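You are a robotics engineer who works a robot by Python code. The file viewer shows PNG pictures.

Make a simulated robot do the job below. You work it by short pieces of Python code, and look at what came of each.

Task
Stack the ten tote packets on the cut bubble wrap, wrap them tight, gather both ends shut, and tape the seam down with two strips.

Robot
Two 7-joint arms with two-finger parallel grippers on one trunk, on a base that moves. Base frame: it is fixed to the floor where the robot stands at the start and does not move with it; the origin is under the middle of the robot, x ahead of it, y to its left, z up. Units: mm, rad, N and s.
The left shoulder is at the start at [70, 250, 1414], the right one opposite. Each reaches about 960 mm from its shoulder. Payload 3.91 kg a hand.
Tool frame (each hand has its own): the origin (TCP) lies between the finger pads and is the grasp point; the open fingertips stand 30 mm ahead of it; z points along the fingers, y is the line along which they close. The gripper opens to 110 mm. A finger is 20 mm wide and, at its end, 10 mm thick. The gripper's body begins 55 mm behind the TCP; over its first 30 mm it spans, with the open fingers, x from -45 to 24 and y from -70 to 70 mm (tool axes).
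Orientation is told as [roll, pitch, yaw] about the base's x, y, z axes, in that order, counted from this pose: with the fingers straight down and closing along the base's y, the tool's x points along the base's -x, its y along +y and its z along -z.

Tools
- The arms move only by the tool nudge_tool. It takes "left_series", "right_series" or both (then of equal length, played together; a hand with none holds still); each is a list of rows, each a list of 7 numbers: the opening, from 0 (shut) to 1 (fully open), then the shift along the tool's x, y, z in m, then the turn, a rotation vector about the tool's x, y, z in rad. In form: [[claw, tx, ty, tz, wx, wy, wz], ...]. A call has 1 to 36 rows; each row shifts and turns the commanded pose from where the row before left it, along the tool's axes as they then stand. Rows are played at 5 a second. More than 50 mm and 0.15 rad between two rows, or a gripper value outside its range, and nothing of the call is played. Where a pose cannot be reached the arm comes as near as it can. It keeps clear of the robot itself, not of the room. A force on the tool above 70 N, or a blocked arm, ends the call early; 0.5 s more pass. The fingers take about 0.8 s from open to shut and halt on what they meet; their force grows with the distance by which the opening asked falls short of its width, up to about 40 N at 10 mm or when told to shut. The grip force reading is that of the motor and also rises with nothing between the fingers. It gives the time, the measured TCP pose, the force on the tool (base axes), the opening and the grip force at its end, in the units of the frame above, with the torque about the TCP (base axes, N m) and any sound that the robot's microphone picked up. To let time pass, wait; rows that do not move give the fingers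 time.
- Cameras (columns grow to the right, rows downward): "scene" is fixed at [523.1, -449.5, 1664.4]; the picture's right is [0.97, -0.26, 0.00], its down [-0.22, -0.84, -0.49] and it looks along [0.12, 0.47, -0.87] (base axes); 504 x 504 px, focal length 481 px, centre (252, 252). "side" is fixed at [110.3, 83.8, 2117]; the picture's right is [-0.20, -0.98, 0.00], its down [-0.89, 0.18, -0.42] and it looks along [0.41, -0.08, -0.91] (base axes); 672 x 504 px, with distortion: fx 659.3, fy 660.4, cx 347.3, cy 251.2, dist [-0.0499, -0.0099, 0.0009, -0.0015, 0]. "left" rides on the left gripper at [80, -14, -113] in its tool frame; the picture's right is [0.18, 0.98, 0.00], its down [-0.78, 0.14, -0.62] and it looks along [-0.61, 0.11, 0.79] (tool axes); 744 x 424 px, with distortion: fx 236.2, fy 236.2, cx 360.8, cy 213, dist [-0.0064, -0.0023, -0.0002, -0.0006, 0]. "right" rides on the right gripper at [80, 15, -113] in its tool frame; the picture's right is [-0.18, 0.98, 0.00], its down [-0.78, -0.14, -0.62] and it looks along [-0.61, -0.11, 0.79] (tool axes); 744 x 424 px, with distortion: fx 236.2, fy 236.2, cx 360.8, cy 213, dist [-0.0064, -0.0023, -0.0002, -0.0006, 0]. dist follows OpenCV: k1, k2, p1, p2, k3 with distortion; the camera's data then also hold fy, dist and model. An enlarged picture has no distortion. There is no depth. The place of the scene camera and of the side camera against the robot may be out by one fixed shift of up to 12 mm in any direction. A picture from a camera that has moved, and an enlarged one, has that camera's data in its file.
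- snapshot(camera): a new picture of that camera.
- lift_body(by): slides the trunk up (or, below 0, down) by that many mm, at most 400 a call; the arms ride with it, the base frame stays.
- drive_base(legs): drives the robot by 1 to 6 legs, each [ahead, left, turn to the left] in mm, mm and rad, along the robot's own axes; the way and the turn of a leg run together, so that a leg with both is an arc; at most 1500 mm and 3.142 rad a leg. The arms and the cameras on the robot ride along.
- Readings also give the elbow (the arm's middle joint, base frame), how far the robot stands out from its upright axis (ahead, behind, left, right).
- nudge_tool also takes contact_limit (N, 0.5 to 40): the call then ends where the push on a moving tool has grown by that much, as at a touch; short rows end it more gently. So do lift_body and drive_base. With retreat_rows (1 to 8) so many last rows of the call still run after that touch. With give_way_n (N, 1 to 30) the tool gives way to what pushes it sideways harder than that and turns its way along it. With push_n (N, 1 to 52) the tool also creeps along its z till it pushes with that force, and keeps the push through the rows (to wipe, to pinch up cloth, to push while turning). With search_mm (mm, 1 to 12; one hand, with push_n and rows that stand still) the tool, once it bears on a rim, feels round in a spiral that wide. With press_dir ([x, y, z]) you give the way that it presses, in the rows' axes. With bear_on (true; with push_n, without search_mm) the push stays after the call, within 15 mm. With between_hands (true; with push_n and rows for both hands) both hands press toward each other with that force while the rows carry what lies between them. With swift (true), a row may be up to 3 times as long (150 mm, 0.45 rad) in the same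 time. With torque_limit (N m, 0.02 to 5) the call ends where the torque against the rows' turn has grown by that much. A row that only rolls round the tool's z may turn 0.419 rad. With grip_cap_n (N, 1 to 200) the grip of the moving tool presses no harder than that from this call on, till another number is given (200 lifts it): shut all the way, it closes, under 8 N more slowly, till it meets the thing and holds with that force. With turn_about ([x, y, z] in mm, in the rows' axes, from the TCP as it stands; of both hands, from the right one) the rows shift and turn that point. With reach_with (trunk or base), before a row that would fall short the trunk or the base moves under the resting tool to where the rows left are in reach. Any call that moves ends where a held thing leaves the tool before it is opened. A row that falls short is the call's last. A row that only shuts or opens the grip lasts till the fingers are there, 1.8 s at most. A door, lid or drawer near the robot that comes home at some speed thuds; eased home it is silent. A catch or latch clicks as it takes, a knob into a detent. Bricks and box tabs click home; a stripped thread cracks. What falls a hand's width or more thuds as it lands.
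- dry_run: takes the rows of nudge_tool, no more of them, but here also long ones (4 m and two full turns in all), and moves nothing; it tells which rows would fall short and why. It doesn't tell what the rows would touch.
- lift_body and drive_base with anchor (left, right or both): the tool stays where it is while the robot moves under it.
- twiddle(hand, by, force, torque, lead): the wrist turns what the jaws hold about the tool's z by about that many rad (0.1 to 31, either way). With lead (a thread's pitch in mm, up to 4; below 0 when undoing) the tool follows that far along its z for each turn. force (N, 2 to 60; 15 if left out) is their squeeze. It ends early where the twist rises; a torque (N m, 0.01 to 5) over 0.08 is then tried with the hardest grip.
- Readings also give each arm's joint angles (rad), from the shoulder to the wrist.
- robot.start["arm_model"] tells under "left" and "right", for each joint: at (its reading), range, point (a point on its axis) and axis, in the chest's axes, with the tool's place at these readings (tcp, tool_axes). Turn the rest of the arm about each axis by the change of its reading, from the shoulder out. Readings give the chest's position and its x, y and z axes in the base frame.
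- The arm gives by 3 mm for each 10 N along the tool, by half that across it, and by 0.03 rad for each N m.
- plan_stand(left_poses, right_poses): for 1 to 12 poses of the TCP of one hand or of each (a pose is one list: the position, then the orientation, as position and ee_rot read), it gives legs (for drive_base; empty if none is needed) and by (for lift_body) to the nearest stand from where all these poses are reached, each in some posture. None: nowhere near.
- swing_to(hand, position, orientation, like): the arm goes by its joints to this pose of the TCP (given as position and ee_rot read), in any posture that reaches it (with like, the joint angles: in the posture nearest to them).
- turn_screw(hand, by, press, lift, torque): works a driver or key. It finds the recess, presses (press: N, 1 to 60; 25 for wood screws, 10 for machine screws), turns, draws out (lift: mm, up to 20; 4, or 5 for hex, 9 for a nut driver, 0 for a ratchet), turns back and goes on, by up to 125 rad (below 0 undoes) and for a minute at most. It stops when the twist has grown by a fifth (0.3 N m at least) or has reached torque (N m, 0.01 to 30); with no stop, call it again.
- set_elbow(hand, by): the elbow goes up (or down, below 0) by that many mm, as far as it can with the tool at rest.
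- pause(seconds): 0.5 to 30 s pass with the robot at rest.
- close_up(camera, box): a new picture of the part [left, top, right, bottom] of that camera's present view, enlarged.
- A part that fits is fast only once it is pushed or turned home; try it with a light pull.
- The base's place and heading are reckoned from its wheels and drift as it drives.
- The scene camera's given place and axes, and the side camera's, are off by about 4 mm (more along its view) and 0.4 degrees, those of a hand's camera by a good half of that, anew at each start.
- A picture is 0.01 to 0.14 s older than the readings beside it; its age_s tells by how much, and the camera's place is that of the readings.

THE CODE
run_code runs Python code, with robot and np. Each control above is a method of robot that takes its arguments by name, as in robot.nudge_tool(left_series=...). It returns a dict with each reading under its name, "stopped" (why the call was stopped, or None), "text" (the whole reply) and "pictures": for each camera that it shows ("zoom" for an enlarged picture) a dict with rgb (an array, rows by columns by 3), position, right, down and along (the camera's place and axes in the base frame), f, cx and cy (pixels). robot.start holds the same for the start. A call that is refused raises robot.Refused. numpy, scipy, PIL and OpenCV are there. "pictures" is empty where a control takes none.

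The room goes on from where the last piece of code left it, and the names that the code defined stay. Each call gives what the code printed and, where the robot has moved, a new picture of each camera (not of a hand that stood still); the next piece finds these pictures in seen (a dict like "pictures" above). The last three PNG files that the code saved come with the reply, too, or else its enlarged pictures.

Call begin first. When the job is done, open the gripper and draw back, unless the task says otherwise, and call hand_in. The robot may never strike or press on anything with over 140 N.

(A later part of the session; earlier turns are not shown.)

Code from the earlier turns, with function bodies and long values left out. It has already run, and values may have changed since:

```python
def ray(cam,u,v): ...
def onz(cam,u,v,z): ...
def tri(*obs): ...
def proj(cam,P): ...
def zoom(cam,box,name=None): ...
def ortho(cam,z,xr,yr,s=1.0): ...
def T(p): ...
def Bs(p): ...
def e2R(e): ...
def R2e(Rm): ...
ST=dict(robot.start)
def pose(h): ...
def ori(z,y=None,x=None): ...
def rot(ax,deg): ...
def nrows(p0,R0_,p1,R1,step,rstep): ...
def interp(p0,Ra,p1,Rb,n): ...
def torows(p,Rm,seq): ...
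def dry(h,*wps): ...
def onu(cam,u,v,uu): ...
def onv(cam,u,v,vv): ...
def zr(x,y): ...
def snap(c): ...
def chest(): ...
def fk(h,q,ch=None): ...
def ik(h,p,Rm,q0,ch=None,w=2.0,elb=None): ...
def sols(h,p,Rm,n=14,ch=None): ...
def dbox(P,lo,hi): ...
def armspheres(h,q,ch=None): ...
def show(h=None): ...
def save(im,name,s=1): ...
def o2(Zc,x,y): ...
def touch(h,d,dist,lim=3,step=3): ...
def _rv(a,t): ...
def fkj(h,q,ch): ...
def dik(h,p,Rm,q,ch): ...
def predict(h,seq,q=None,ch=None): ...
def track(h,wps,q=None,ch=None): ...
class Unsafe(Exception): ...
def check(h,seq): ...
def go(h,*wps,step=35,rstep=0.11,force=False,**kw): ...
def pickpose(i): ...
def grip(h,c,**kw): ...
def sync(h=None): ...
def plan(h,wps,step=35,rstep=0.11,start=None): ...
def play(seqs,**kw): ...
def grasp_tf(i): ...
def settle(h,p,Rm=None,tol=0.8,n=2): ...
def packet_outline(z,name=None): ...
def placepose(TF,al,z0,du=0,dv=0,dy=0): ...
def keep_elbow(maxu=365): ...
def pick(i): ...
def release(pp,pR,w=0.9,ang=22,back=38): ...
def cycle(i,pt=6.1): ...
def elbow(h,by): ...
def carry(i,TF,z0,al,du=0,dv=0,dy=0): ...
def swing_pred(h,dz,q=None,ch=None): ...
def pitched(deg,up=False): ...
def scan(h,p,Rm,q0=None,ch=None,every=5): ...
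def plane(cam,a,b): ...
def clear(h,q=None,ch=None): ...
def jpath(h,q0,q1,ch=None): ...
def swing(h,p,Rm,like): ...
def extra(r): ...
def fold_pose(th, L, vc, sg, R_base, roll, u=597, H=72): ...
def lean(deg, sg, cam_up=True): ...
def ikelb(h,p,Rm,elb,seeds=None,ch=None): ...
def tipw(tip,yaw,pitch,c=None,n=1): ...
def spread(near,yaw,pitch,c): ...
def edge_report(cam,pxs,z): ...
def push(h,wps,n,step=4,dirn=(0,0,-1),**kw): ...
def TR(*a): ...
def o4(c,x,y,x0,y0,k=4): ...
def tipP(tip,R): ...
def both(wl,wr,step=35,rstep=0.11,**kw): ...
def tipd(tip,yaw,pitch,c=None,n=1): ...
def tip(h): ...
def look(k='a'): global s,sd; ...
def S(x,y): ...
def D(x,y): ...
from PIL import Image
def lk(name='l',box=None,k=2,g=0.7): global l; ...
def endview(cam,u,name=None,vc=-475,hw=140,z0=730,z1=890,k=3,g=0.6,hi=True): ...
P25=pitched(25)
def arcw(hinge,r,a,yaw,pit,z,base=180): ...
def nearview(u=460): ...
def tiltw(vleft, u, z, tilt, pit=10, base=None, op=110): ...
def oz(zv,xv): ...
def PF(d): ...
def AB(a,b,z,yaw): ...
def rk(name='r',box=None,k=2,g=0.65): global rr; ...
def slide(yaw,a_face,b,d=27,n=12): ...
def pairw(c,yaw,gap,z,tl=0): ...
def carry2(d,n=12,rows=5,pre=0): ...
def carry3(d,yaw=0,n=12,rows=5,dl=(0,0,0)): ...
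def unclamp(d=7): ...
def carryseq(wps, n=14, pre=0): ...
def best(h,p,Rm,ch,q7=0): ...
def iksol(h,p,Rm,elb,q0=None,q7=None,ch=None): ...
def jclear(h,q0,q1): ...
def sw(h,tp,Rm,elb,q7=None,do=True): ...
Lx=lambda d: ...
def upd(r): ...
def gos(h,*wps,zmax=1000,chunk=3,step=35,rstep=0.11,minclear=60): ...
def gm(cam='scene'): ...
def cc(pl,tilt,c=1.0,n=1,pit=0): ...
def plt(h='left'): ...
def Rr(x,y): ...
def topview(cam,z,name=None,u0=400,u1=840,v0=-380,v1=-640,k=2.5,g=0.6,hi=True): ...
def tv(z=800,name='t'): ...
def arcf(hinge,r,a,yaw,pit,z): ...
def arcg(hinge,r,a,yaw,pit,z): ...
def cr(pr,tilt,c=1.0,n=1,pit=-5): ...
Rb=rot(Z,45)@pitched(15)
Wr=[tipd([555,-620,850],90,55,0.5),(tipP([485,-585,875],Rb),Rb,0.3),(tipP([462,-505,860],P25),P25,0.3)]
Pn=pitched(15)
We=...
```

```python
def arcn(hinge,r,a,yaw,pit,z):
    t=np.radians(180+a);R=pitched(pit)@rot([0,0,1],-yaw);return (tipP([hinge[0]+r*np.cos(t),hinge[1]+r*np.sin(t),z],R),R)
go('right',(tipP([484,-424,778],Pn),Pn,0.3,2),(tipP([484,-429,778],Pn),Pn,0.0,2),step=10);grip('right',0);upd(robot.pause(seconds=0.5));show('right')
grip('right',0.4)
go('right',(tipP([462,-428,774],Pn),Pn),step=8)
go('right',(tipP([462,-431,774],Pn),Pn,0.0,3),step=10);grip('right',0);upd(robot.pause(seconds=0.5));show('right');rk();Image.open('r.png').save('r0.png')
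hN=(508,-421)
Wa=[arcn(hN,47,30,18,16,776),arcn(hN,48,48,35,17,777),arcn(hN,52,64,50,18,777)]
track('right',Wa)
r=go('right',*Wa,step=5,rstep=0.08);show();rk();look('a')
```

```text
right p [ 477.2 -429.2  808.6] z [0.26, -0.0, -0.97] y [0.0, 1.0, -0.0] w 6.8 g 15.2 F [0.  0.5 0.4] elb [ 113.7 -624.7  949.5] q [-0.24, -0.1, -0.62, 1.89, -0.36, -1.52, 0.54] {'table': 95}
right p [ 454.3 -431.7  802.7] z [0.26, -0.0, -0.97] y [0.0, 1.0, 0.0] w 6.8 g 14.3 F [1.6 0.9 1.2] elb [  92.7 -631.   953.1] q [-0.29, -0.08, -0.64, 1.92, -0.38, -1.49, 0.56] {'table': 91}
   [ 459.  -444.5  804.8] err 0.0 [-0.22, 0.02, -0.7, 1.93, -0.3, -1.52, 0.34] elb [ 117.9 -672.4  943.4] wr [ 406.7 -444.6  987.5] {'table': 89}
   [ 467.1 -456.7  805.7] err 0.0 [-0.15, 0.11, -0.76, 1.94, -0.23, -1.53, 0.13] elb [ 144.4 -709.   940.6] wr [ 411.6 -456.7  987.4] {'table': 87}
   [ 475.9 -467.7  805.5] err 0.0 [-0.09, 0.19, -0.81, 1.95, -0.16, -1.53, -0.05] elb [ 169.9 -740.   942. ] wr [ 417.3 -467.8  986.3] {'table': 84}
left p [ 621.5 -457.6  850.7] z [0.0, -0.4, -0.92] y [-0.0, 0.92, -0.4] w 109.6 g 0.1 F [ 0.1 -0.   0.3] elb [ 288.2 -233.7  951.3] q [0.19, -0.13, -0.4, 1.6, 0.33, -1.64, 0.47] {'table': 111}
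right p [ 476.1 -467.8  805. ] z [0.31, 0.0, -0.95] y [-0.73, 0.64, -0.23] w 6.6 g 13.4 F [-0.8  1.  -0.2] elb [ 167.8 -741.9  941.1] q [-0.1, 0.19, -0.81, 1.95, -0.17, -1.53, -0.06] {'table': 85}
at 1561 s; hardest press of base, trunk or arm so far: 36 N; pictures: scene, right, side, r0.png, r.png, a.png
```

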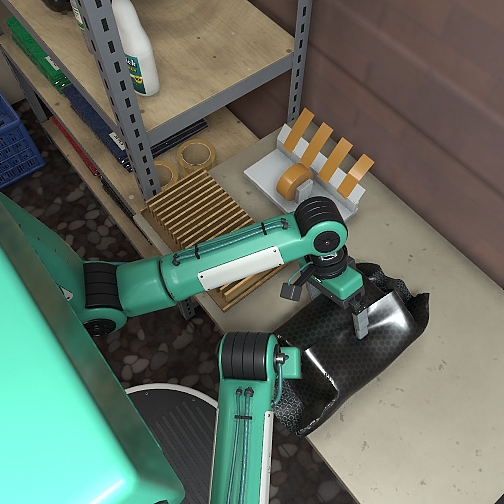

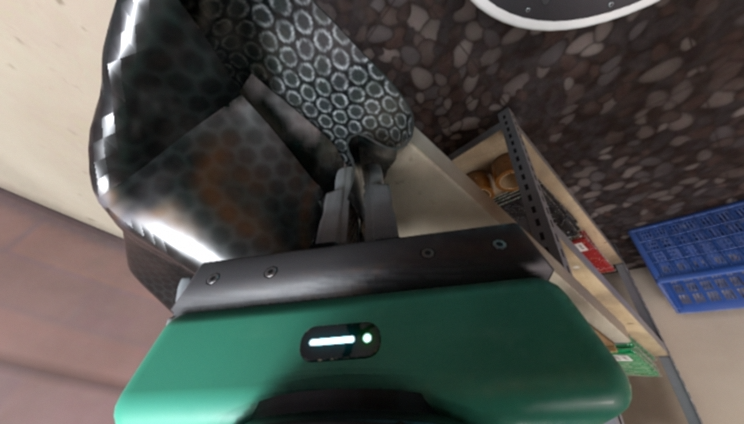

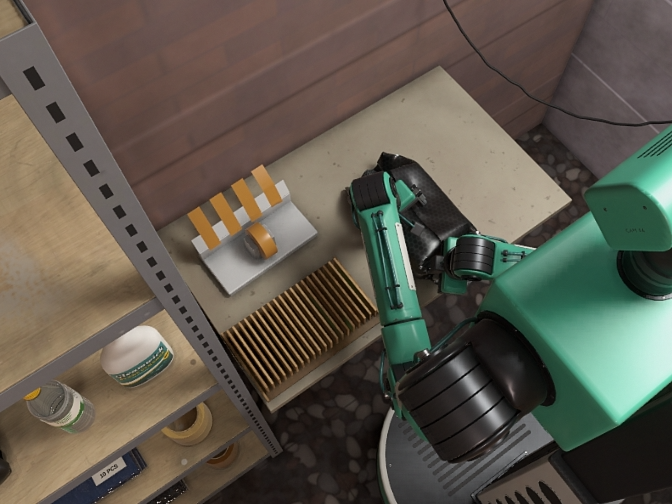

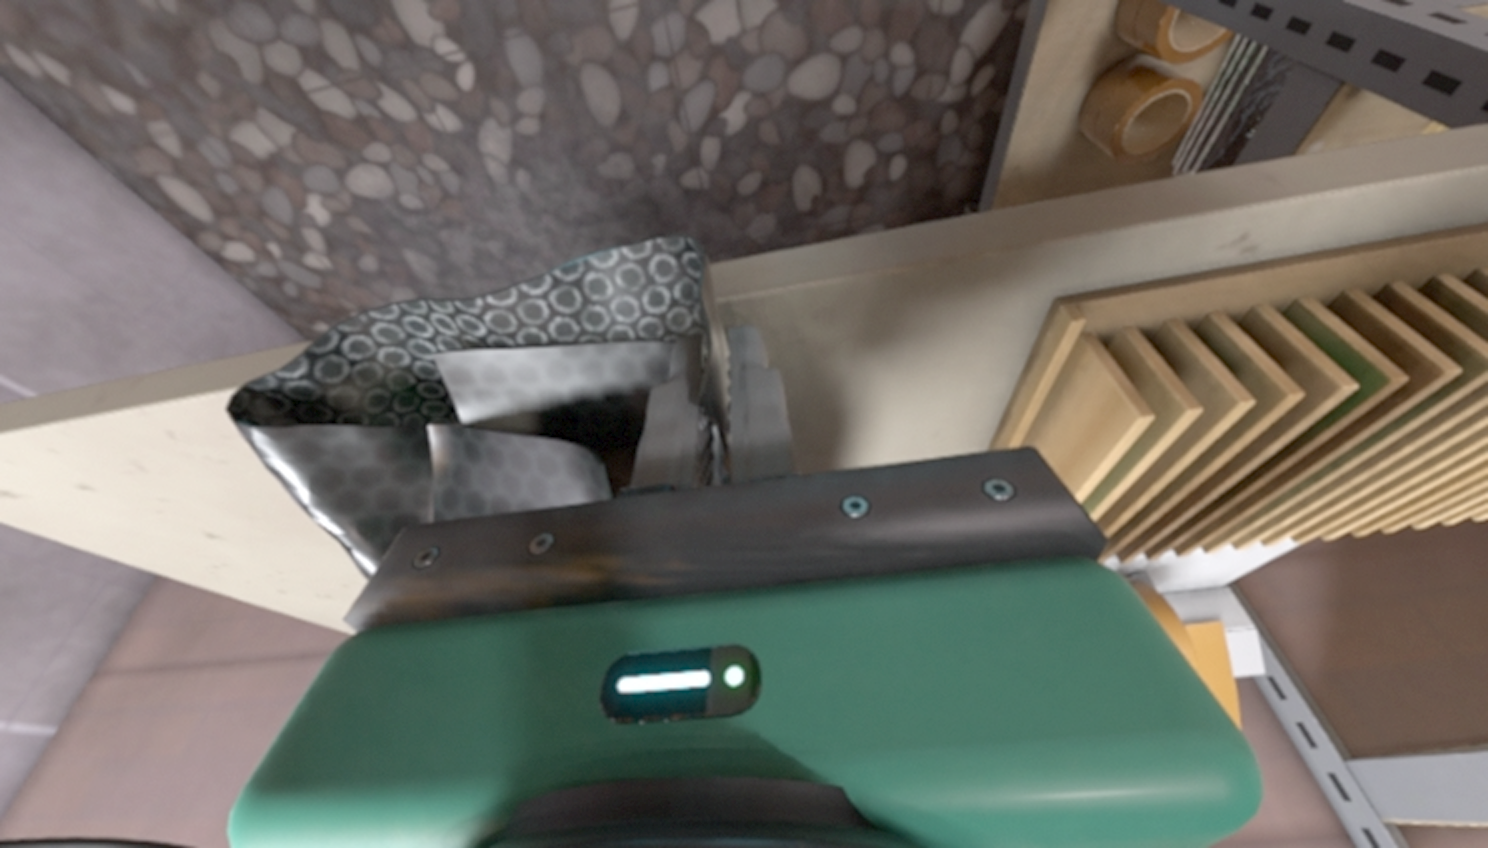

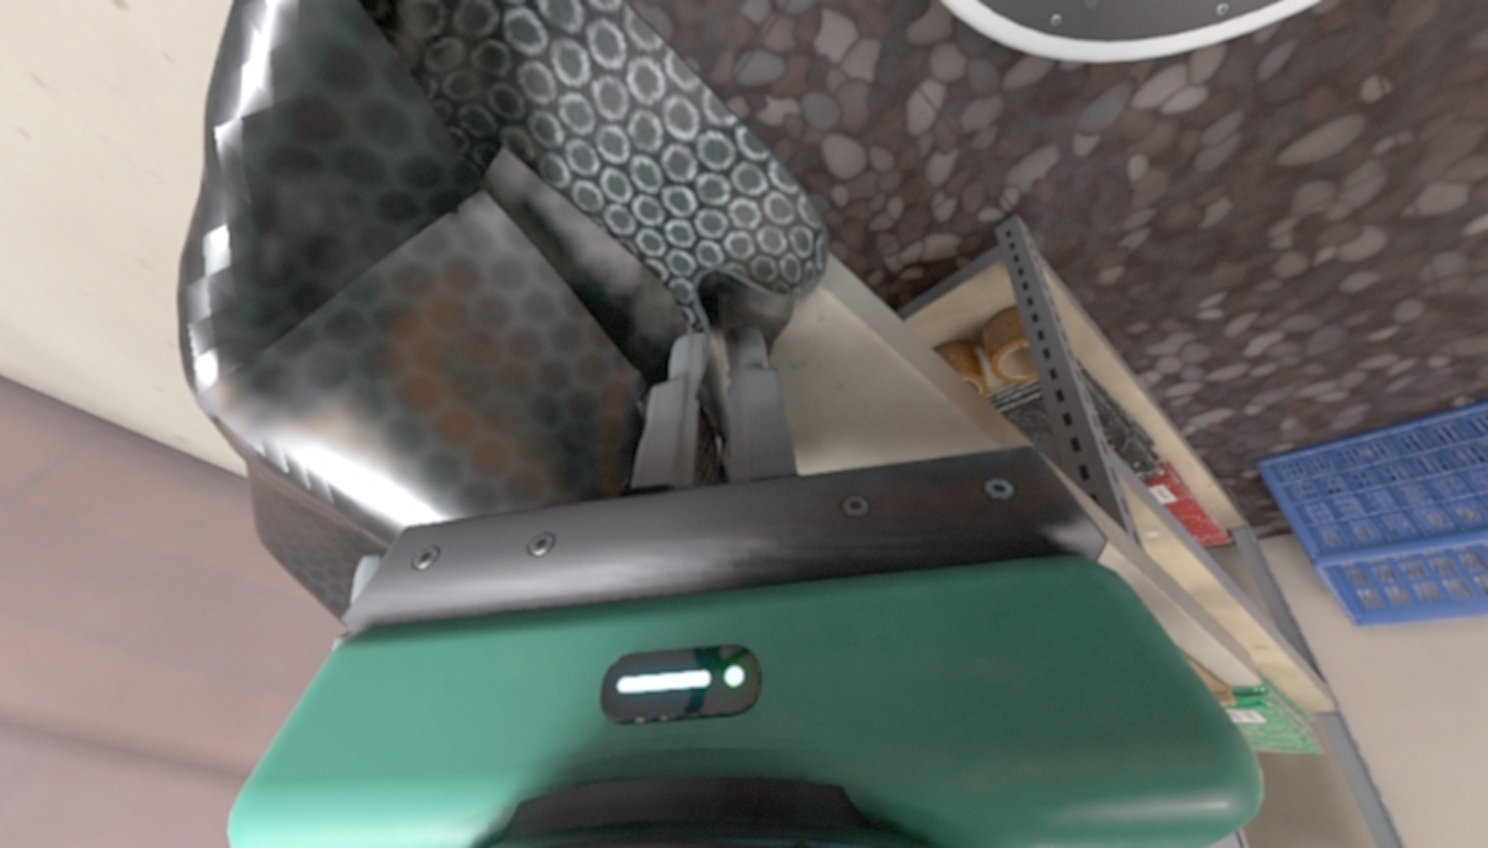

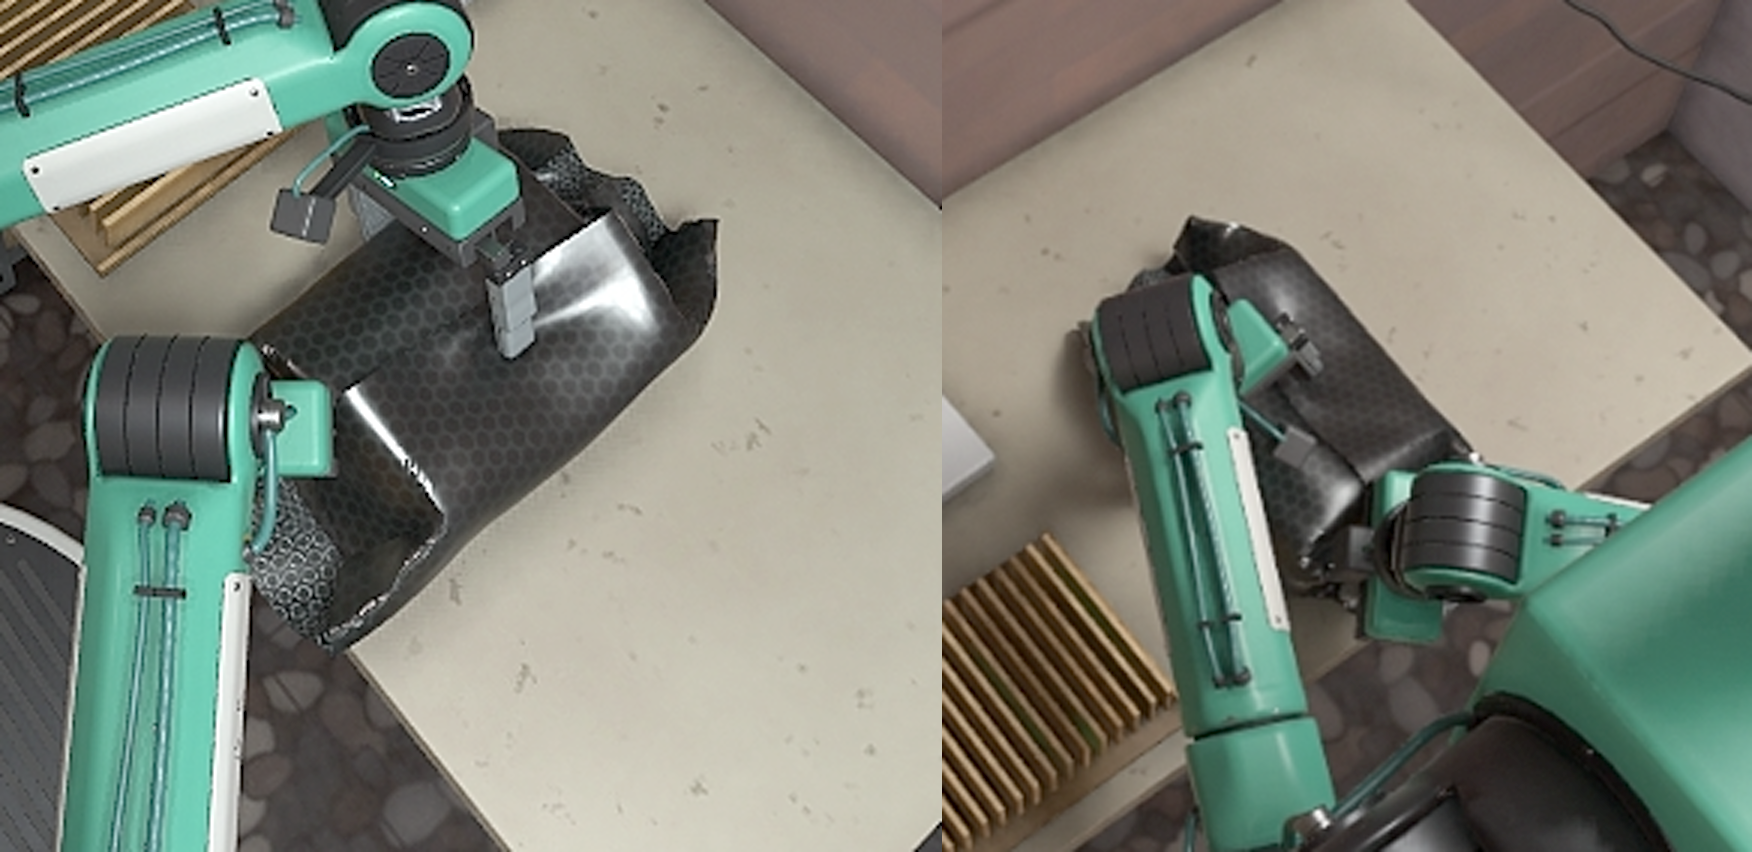

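```python
import inspect
show('left'); show('right')
look('a')
```

```text
left p [ 621.5 -457.6  850.7] z [0.0, -0.4, -0.92] y [-0.0, 0.92, -0.4] w 109.6 g 0.1 F [ 0.1 -0.   0.3] elb [ 288.2 -233.7  951.3] q [0.19, -0.13, -0.4, 1.6, 0.33, -1.64, 0.47] {'table': 111}
right p [ 476.1 -467.8  805. ] z [0.31, 0.0, -0.95] y [-0.73, 0.64, -0.23] w 6.6 g 13.4 F [-0.8  1.  -0.2] elb [ 167.8 -741.9  941.1] q [-0.1, 0.19, -0.81, 1.95, -0.17, -1.53, -0.06] {'table': 85}
at 1561 s; hardest press of base, trunk or arm so far: 36 N; pictures: a.png
```

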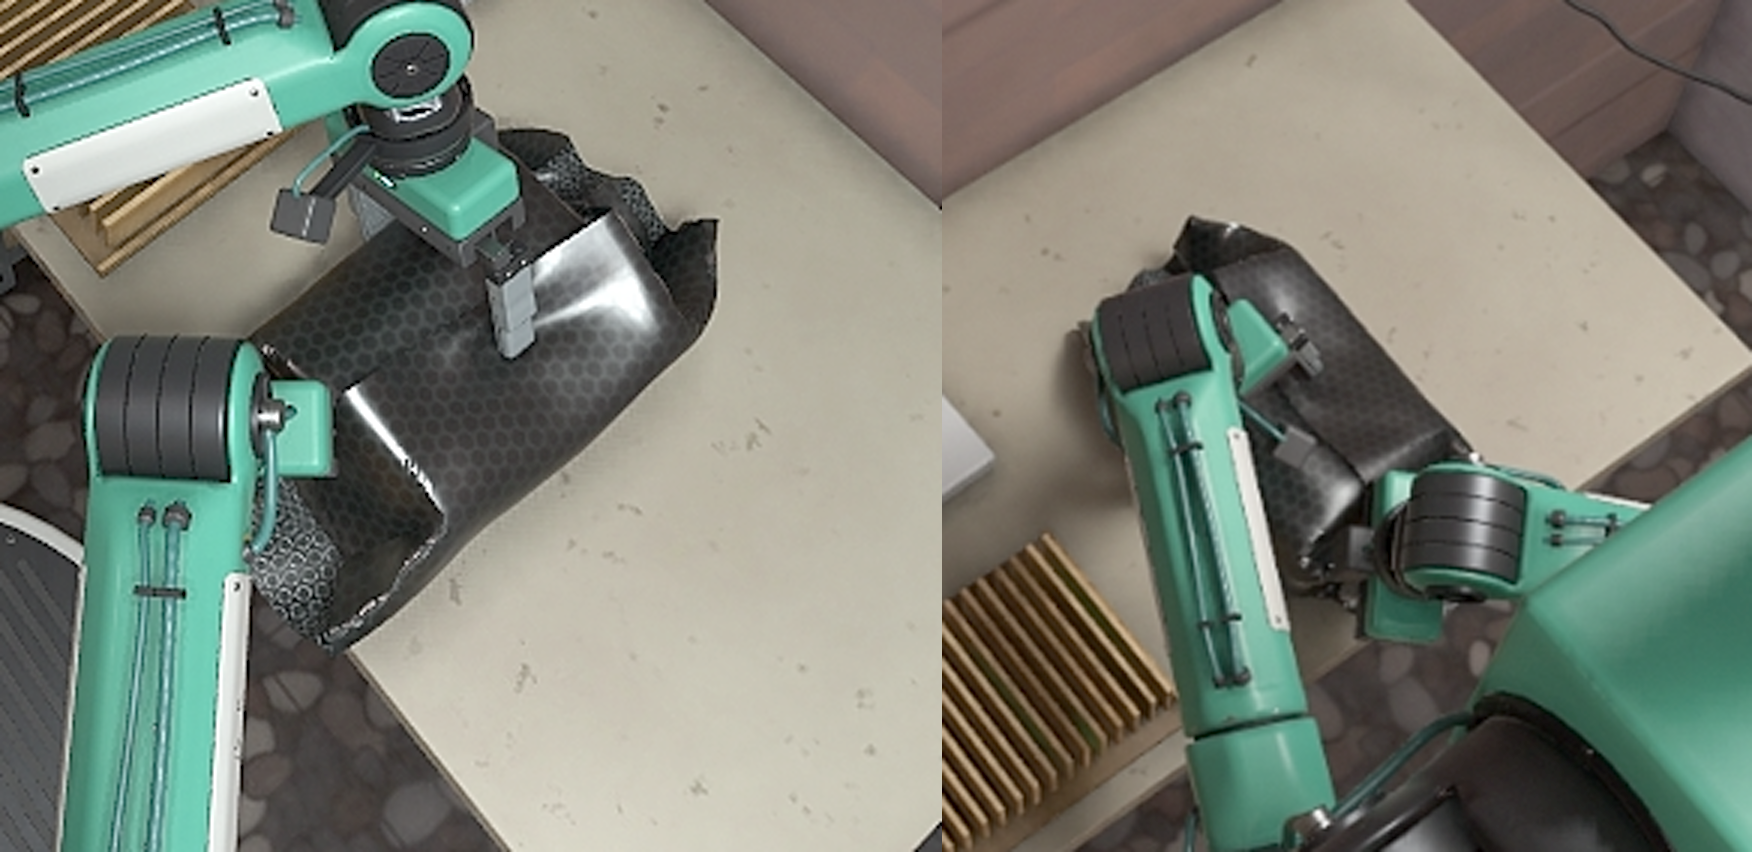

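```python
p,R=arcn((508,-421),52,64,50,18,774)
go('right',(p,R,0.0,2),step=10)
go('right',(p,R,0.16,4))
go('right',(p-50*R[:,2]+[0,0,20],R,0.16,1),step=20)
go('right',(tipP([462,-520,860],P25),P25,0.16,1))
show('right'); look('a'); rk()
```

```text
right p [ 448.9 -520.2  886.4] z [0.42, -0.0, -0.91] y [0.0, 1.0, -0.0] w 17.4 g 0.2 F [ 0.2 -0.4  0.3] elb [  59.2 -699.2  962.4] q [-0.39, 0.08, -0.58, 2.26, -0.36, -1.51, 0.5] {}
at 1566 s; hardest press of base, trunk or arm so far: 36 N; pictures: scene, right, side, a.png, r.png
```

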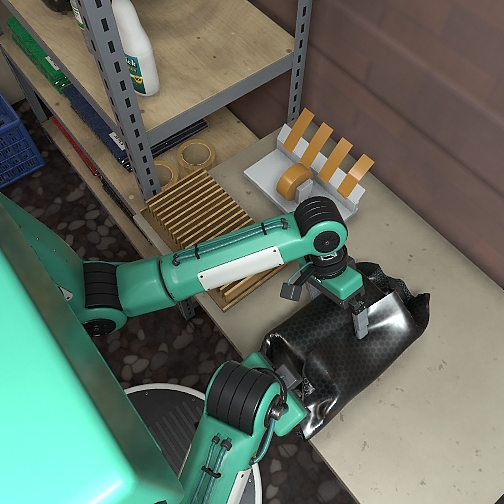

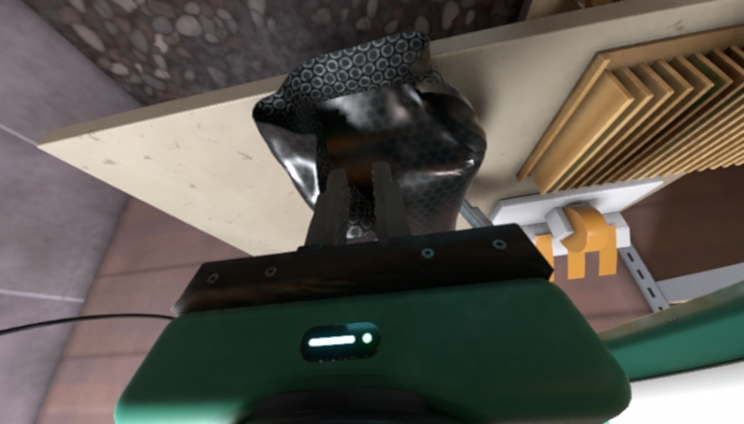

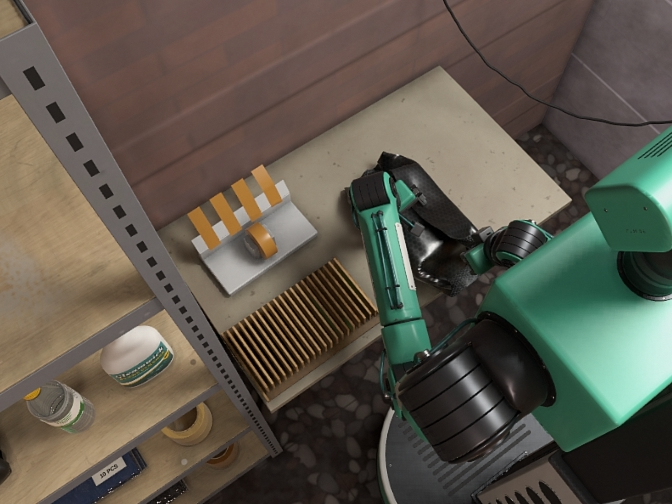

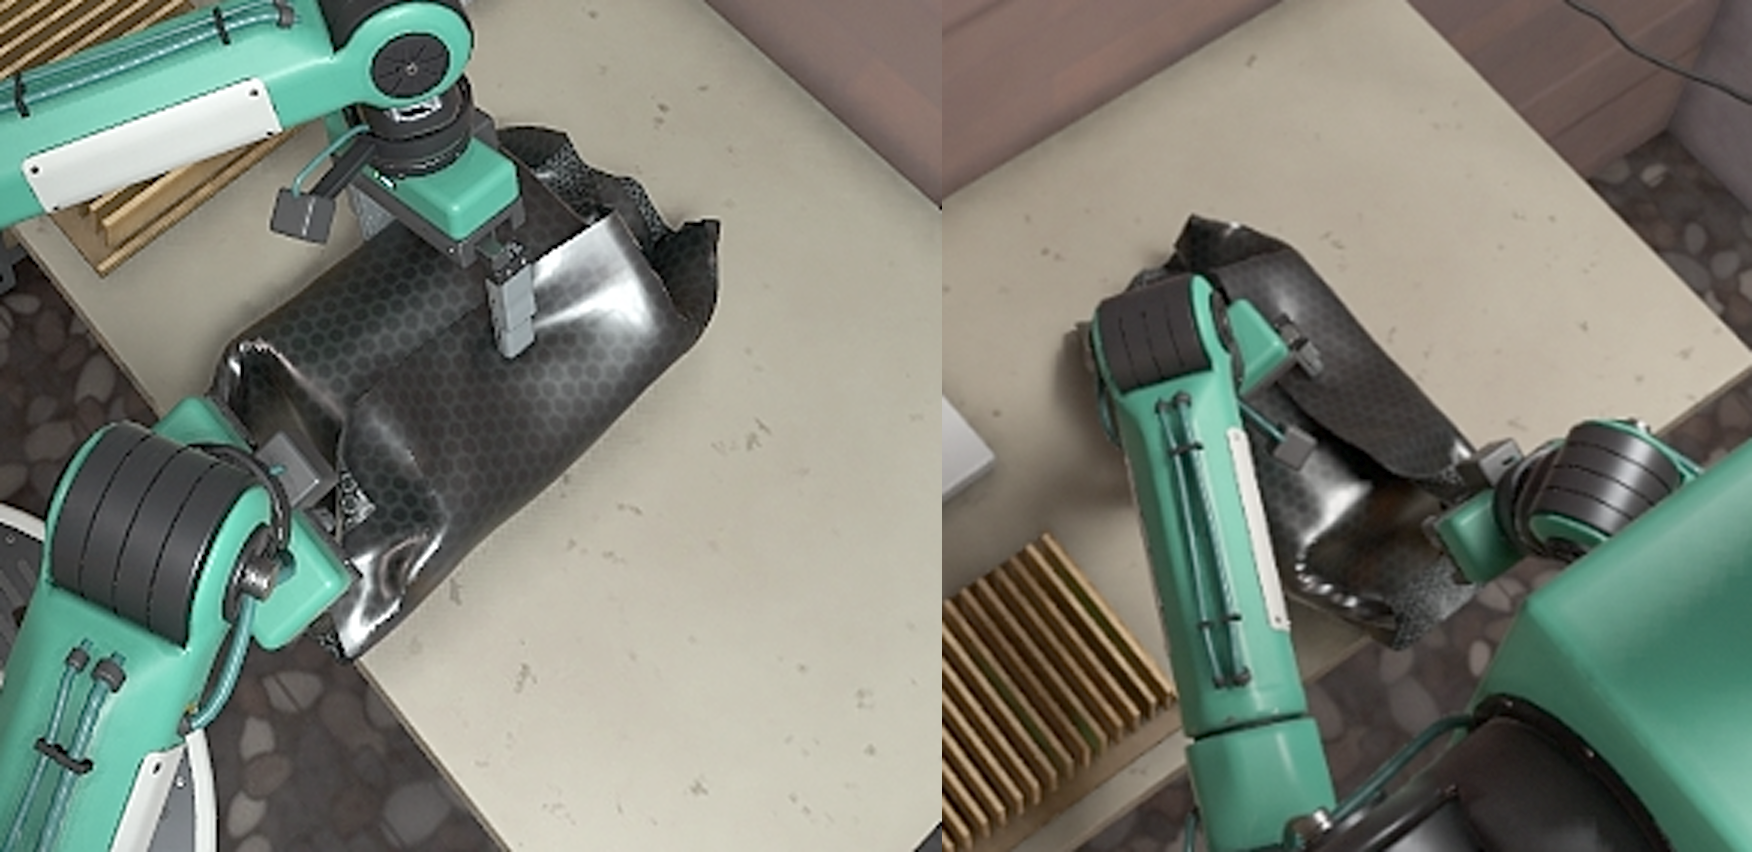

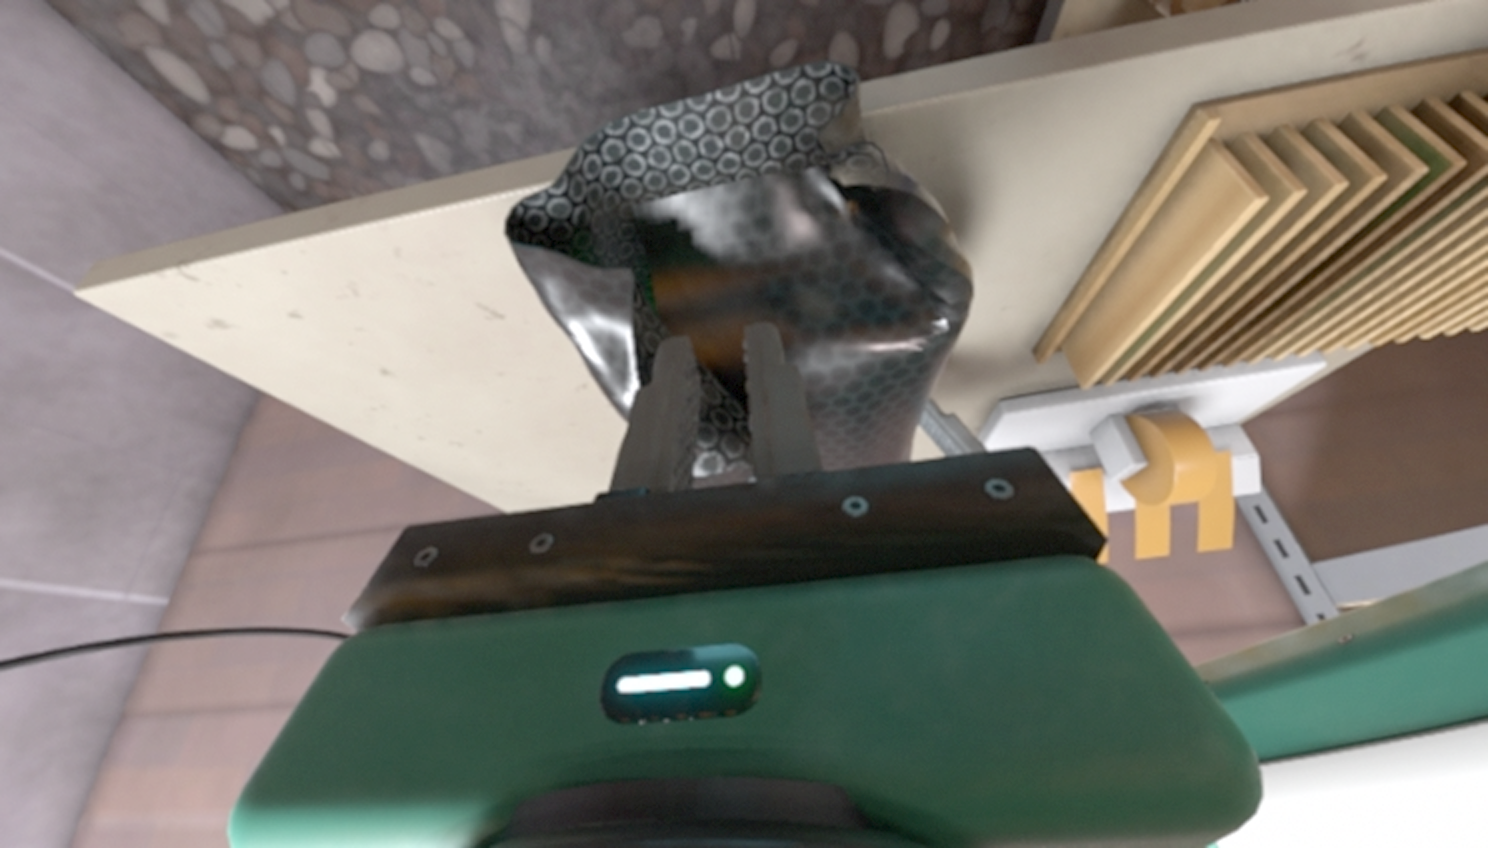

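```python
go('right',(tipP([420,-520,880],pitched(35)),pitched(35),0.6,1))
show('right'); look('a'); rk(); tv(830)
```

```text
right p [ 404.2 -520.4  904.2] z [0.57, -0.0, -0.82] y [-0.01, 1.0, -0.0] w 66.4 g 0.1 F [-0.7  0.4 -0.4] elb [  -3.  -731.8  992.4] q [-0.56, 0.17, -0.68, 2.35, -0.57, -1.31, 0.61] {}
at 1568 s; hardest press of base, trunk or arm so far: 36 N; pictures: scene, right, side, a.png, r.png, t.png
```

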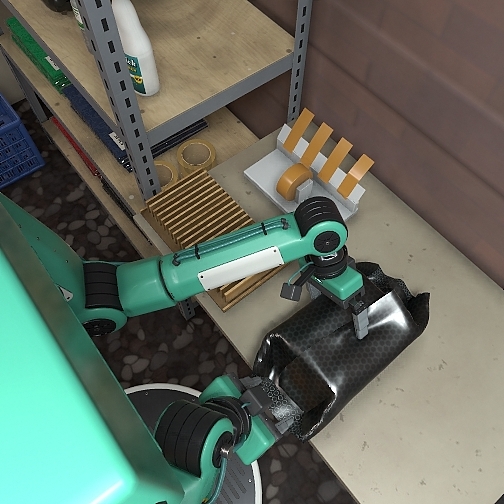

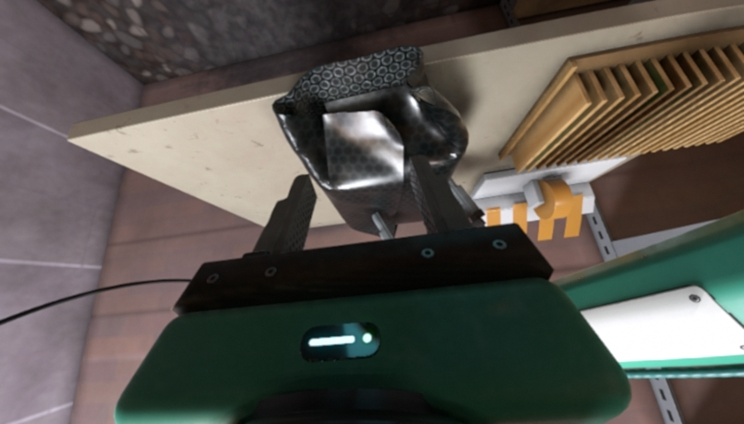

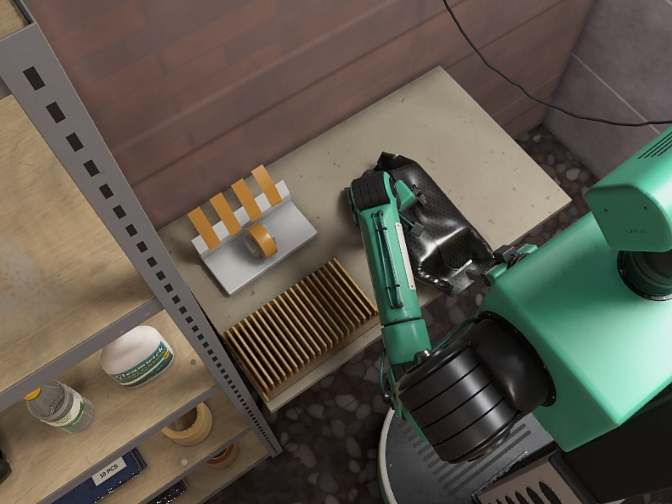

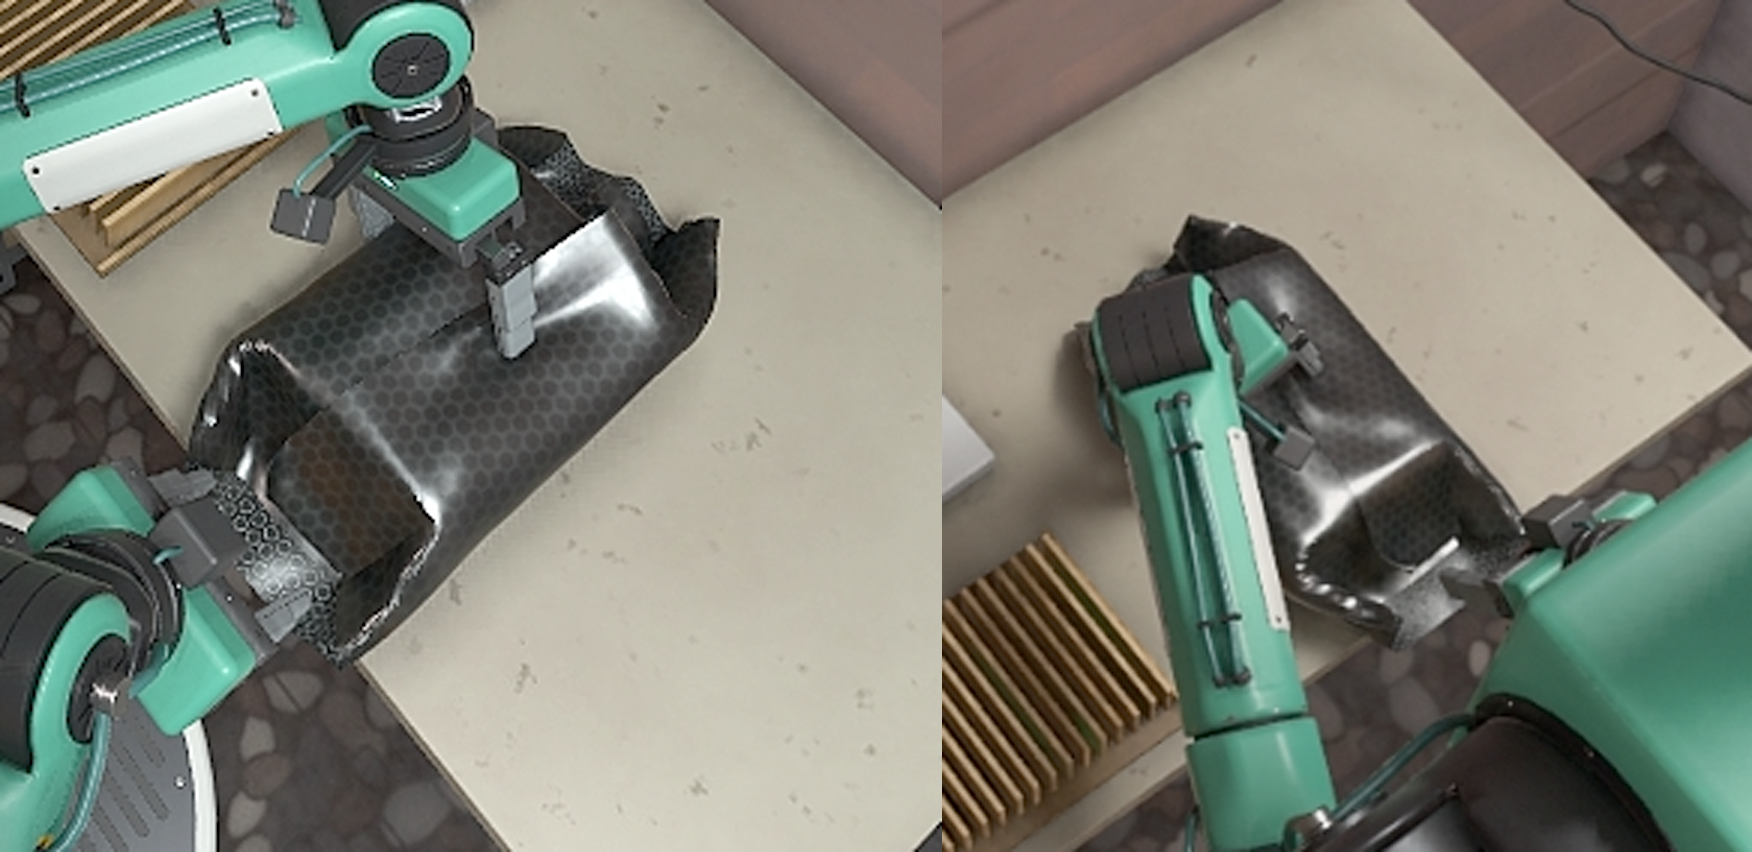

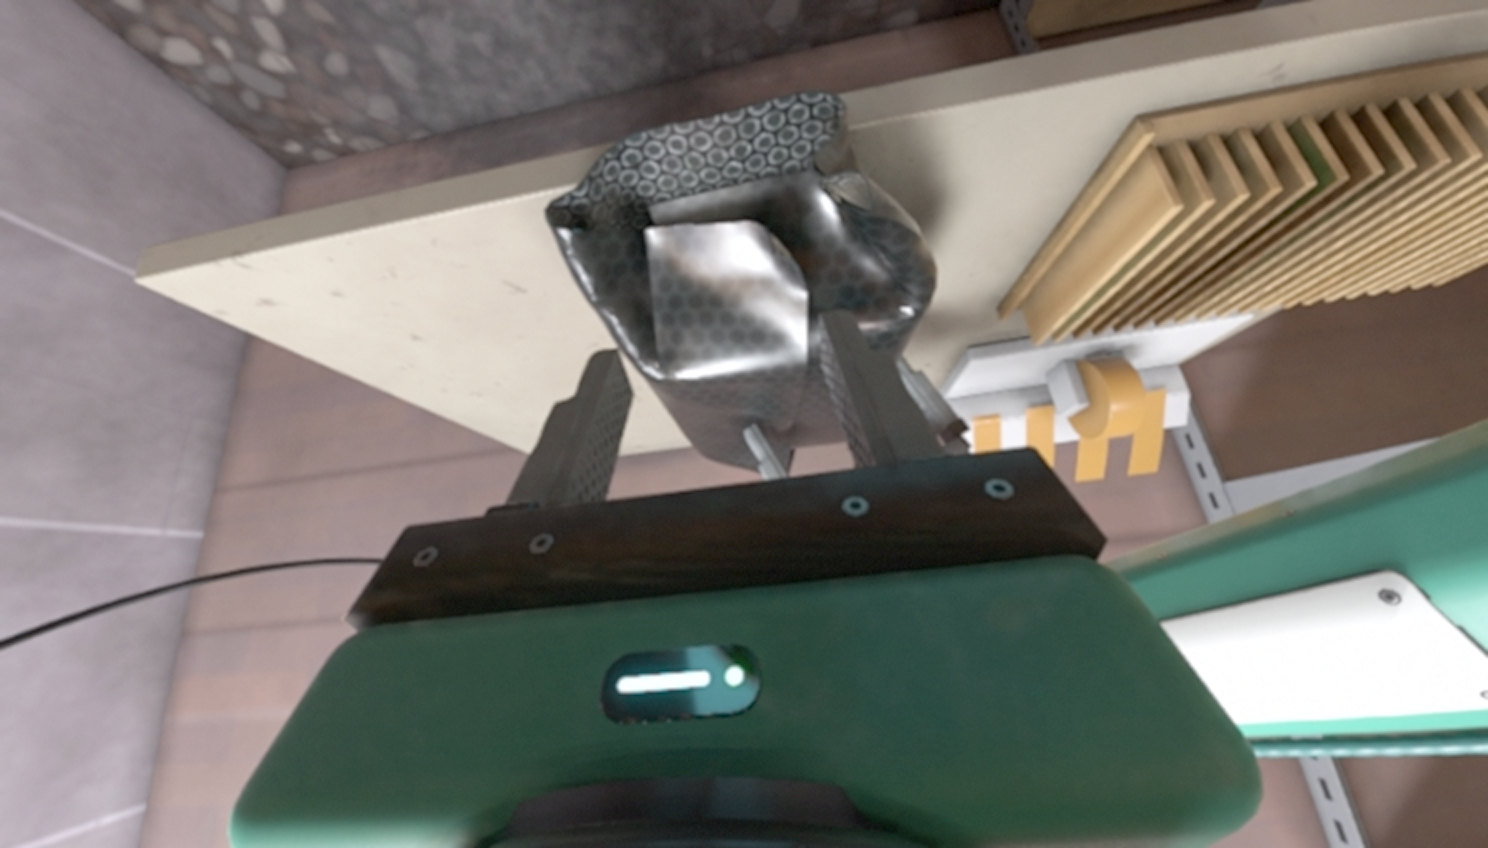

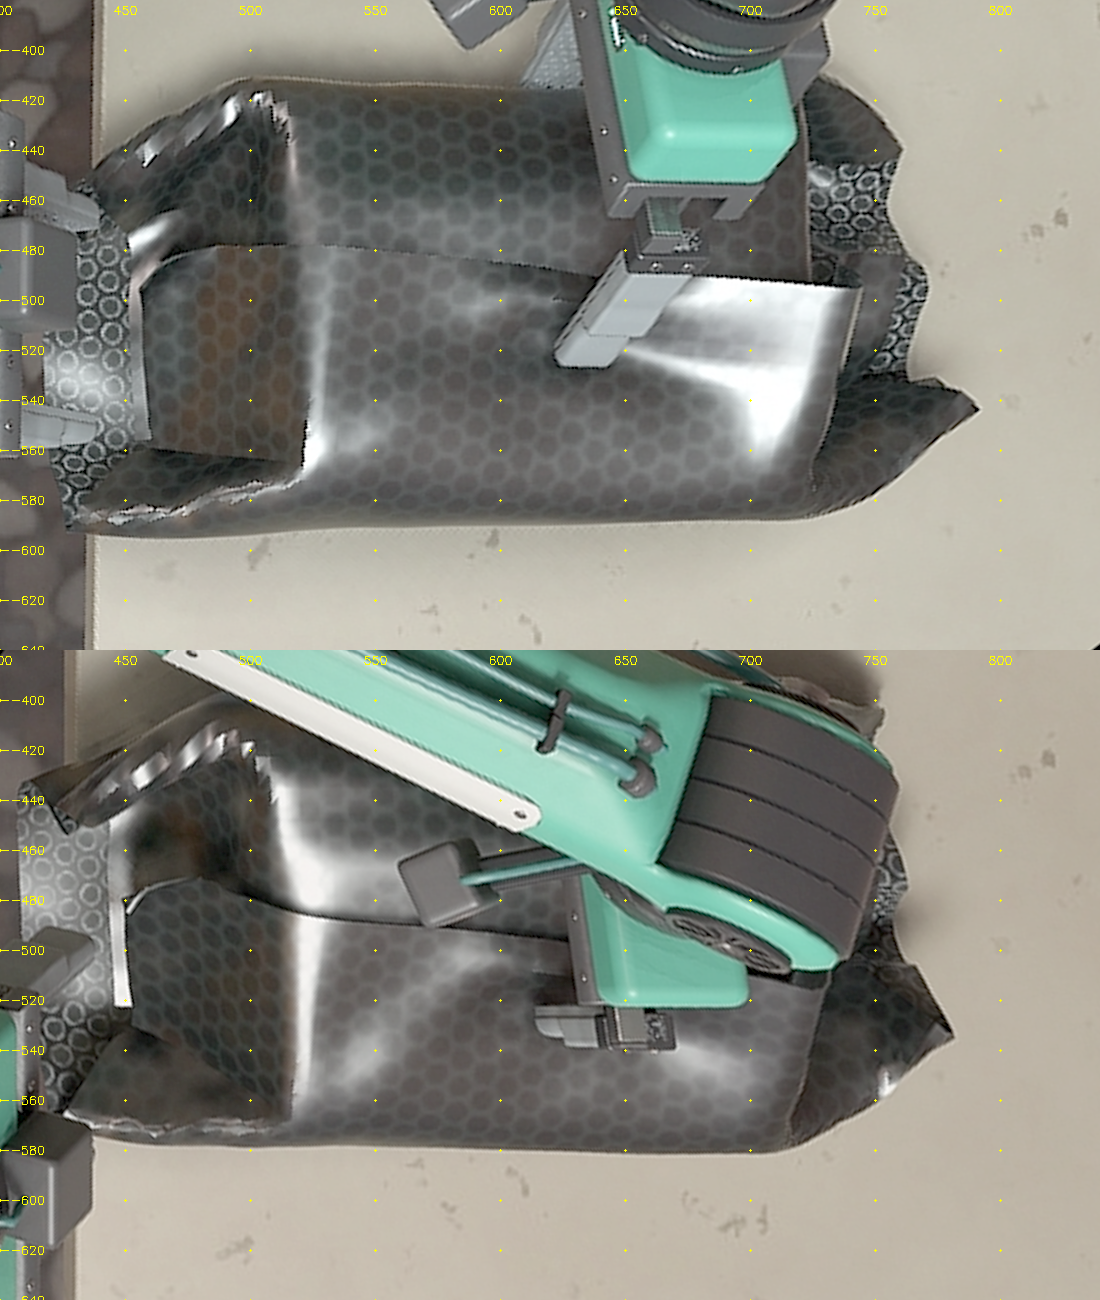

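```python
go('right',(tipP([478,-578,870],Pn),Pn,0.62,1))
go('right',(tipP([484,-578,820],Pn),Pn,0.62,1),step=15)
r=go('right',(tipP([490,-578,779],Pn),Pn,0.62,1),step=8,contact_limit=4)
show('right'); look('a'); rk()
```

```text
right p [ 480.2 -578.5  811. ] z [0.26, -0.0, -0.96] y [-0.0, 1.0, -0.0] w 68.6 g 0.0 F [-0.1  0.1  0.5] elb [  92.1 -728.   953. ] q [-0.3, 0.14, -0.39, 2.07, -0.1, -1.49, 0.41] {'table': 98}
at 1574 s; hardest press of base, trunk or arm so far: 36 N; pictures: scene, right, side, a.png, r.png
```

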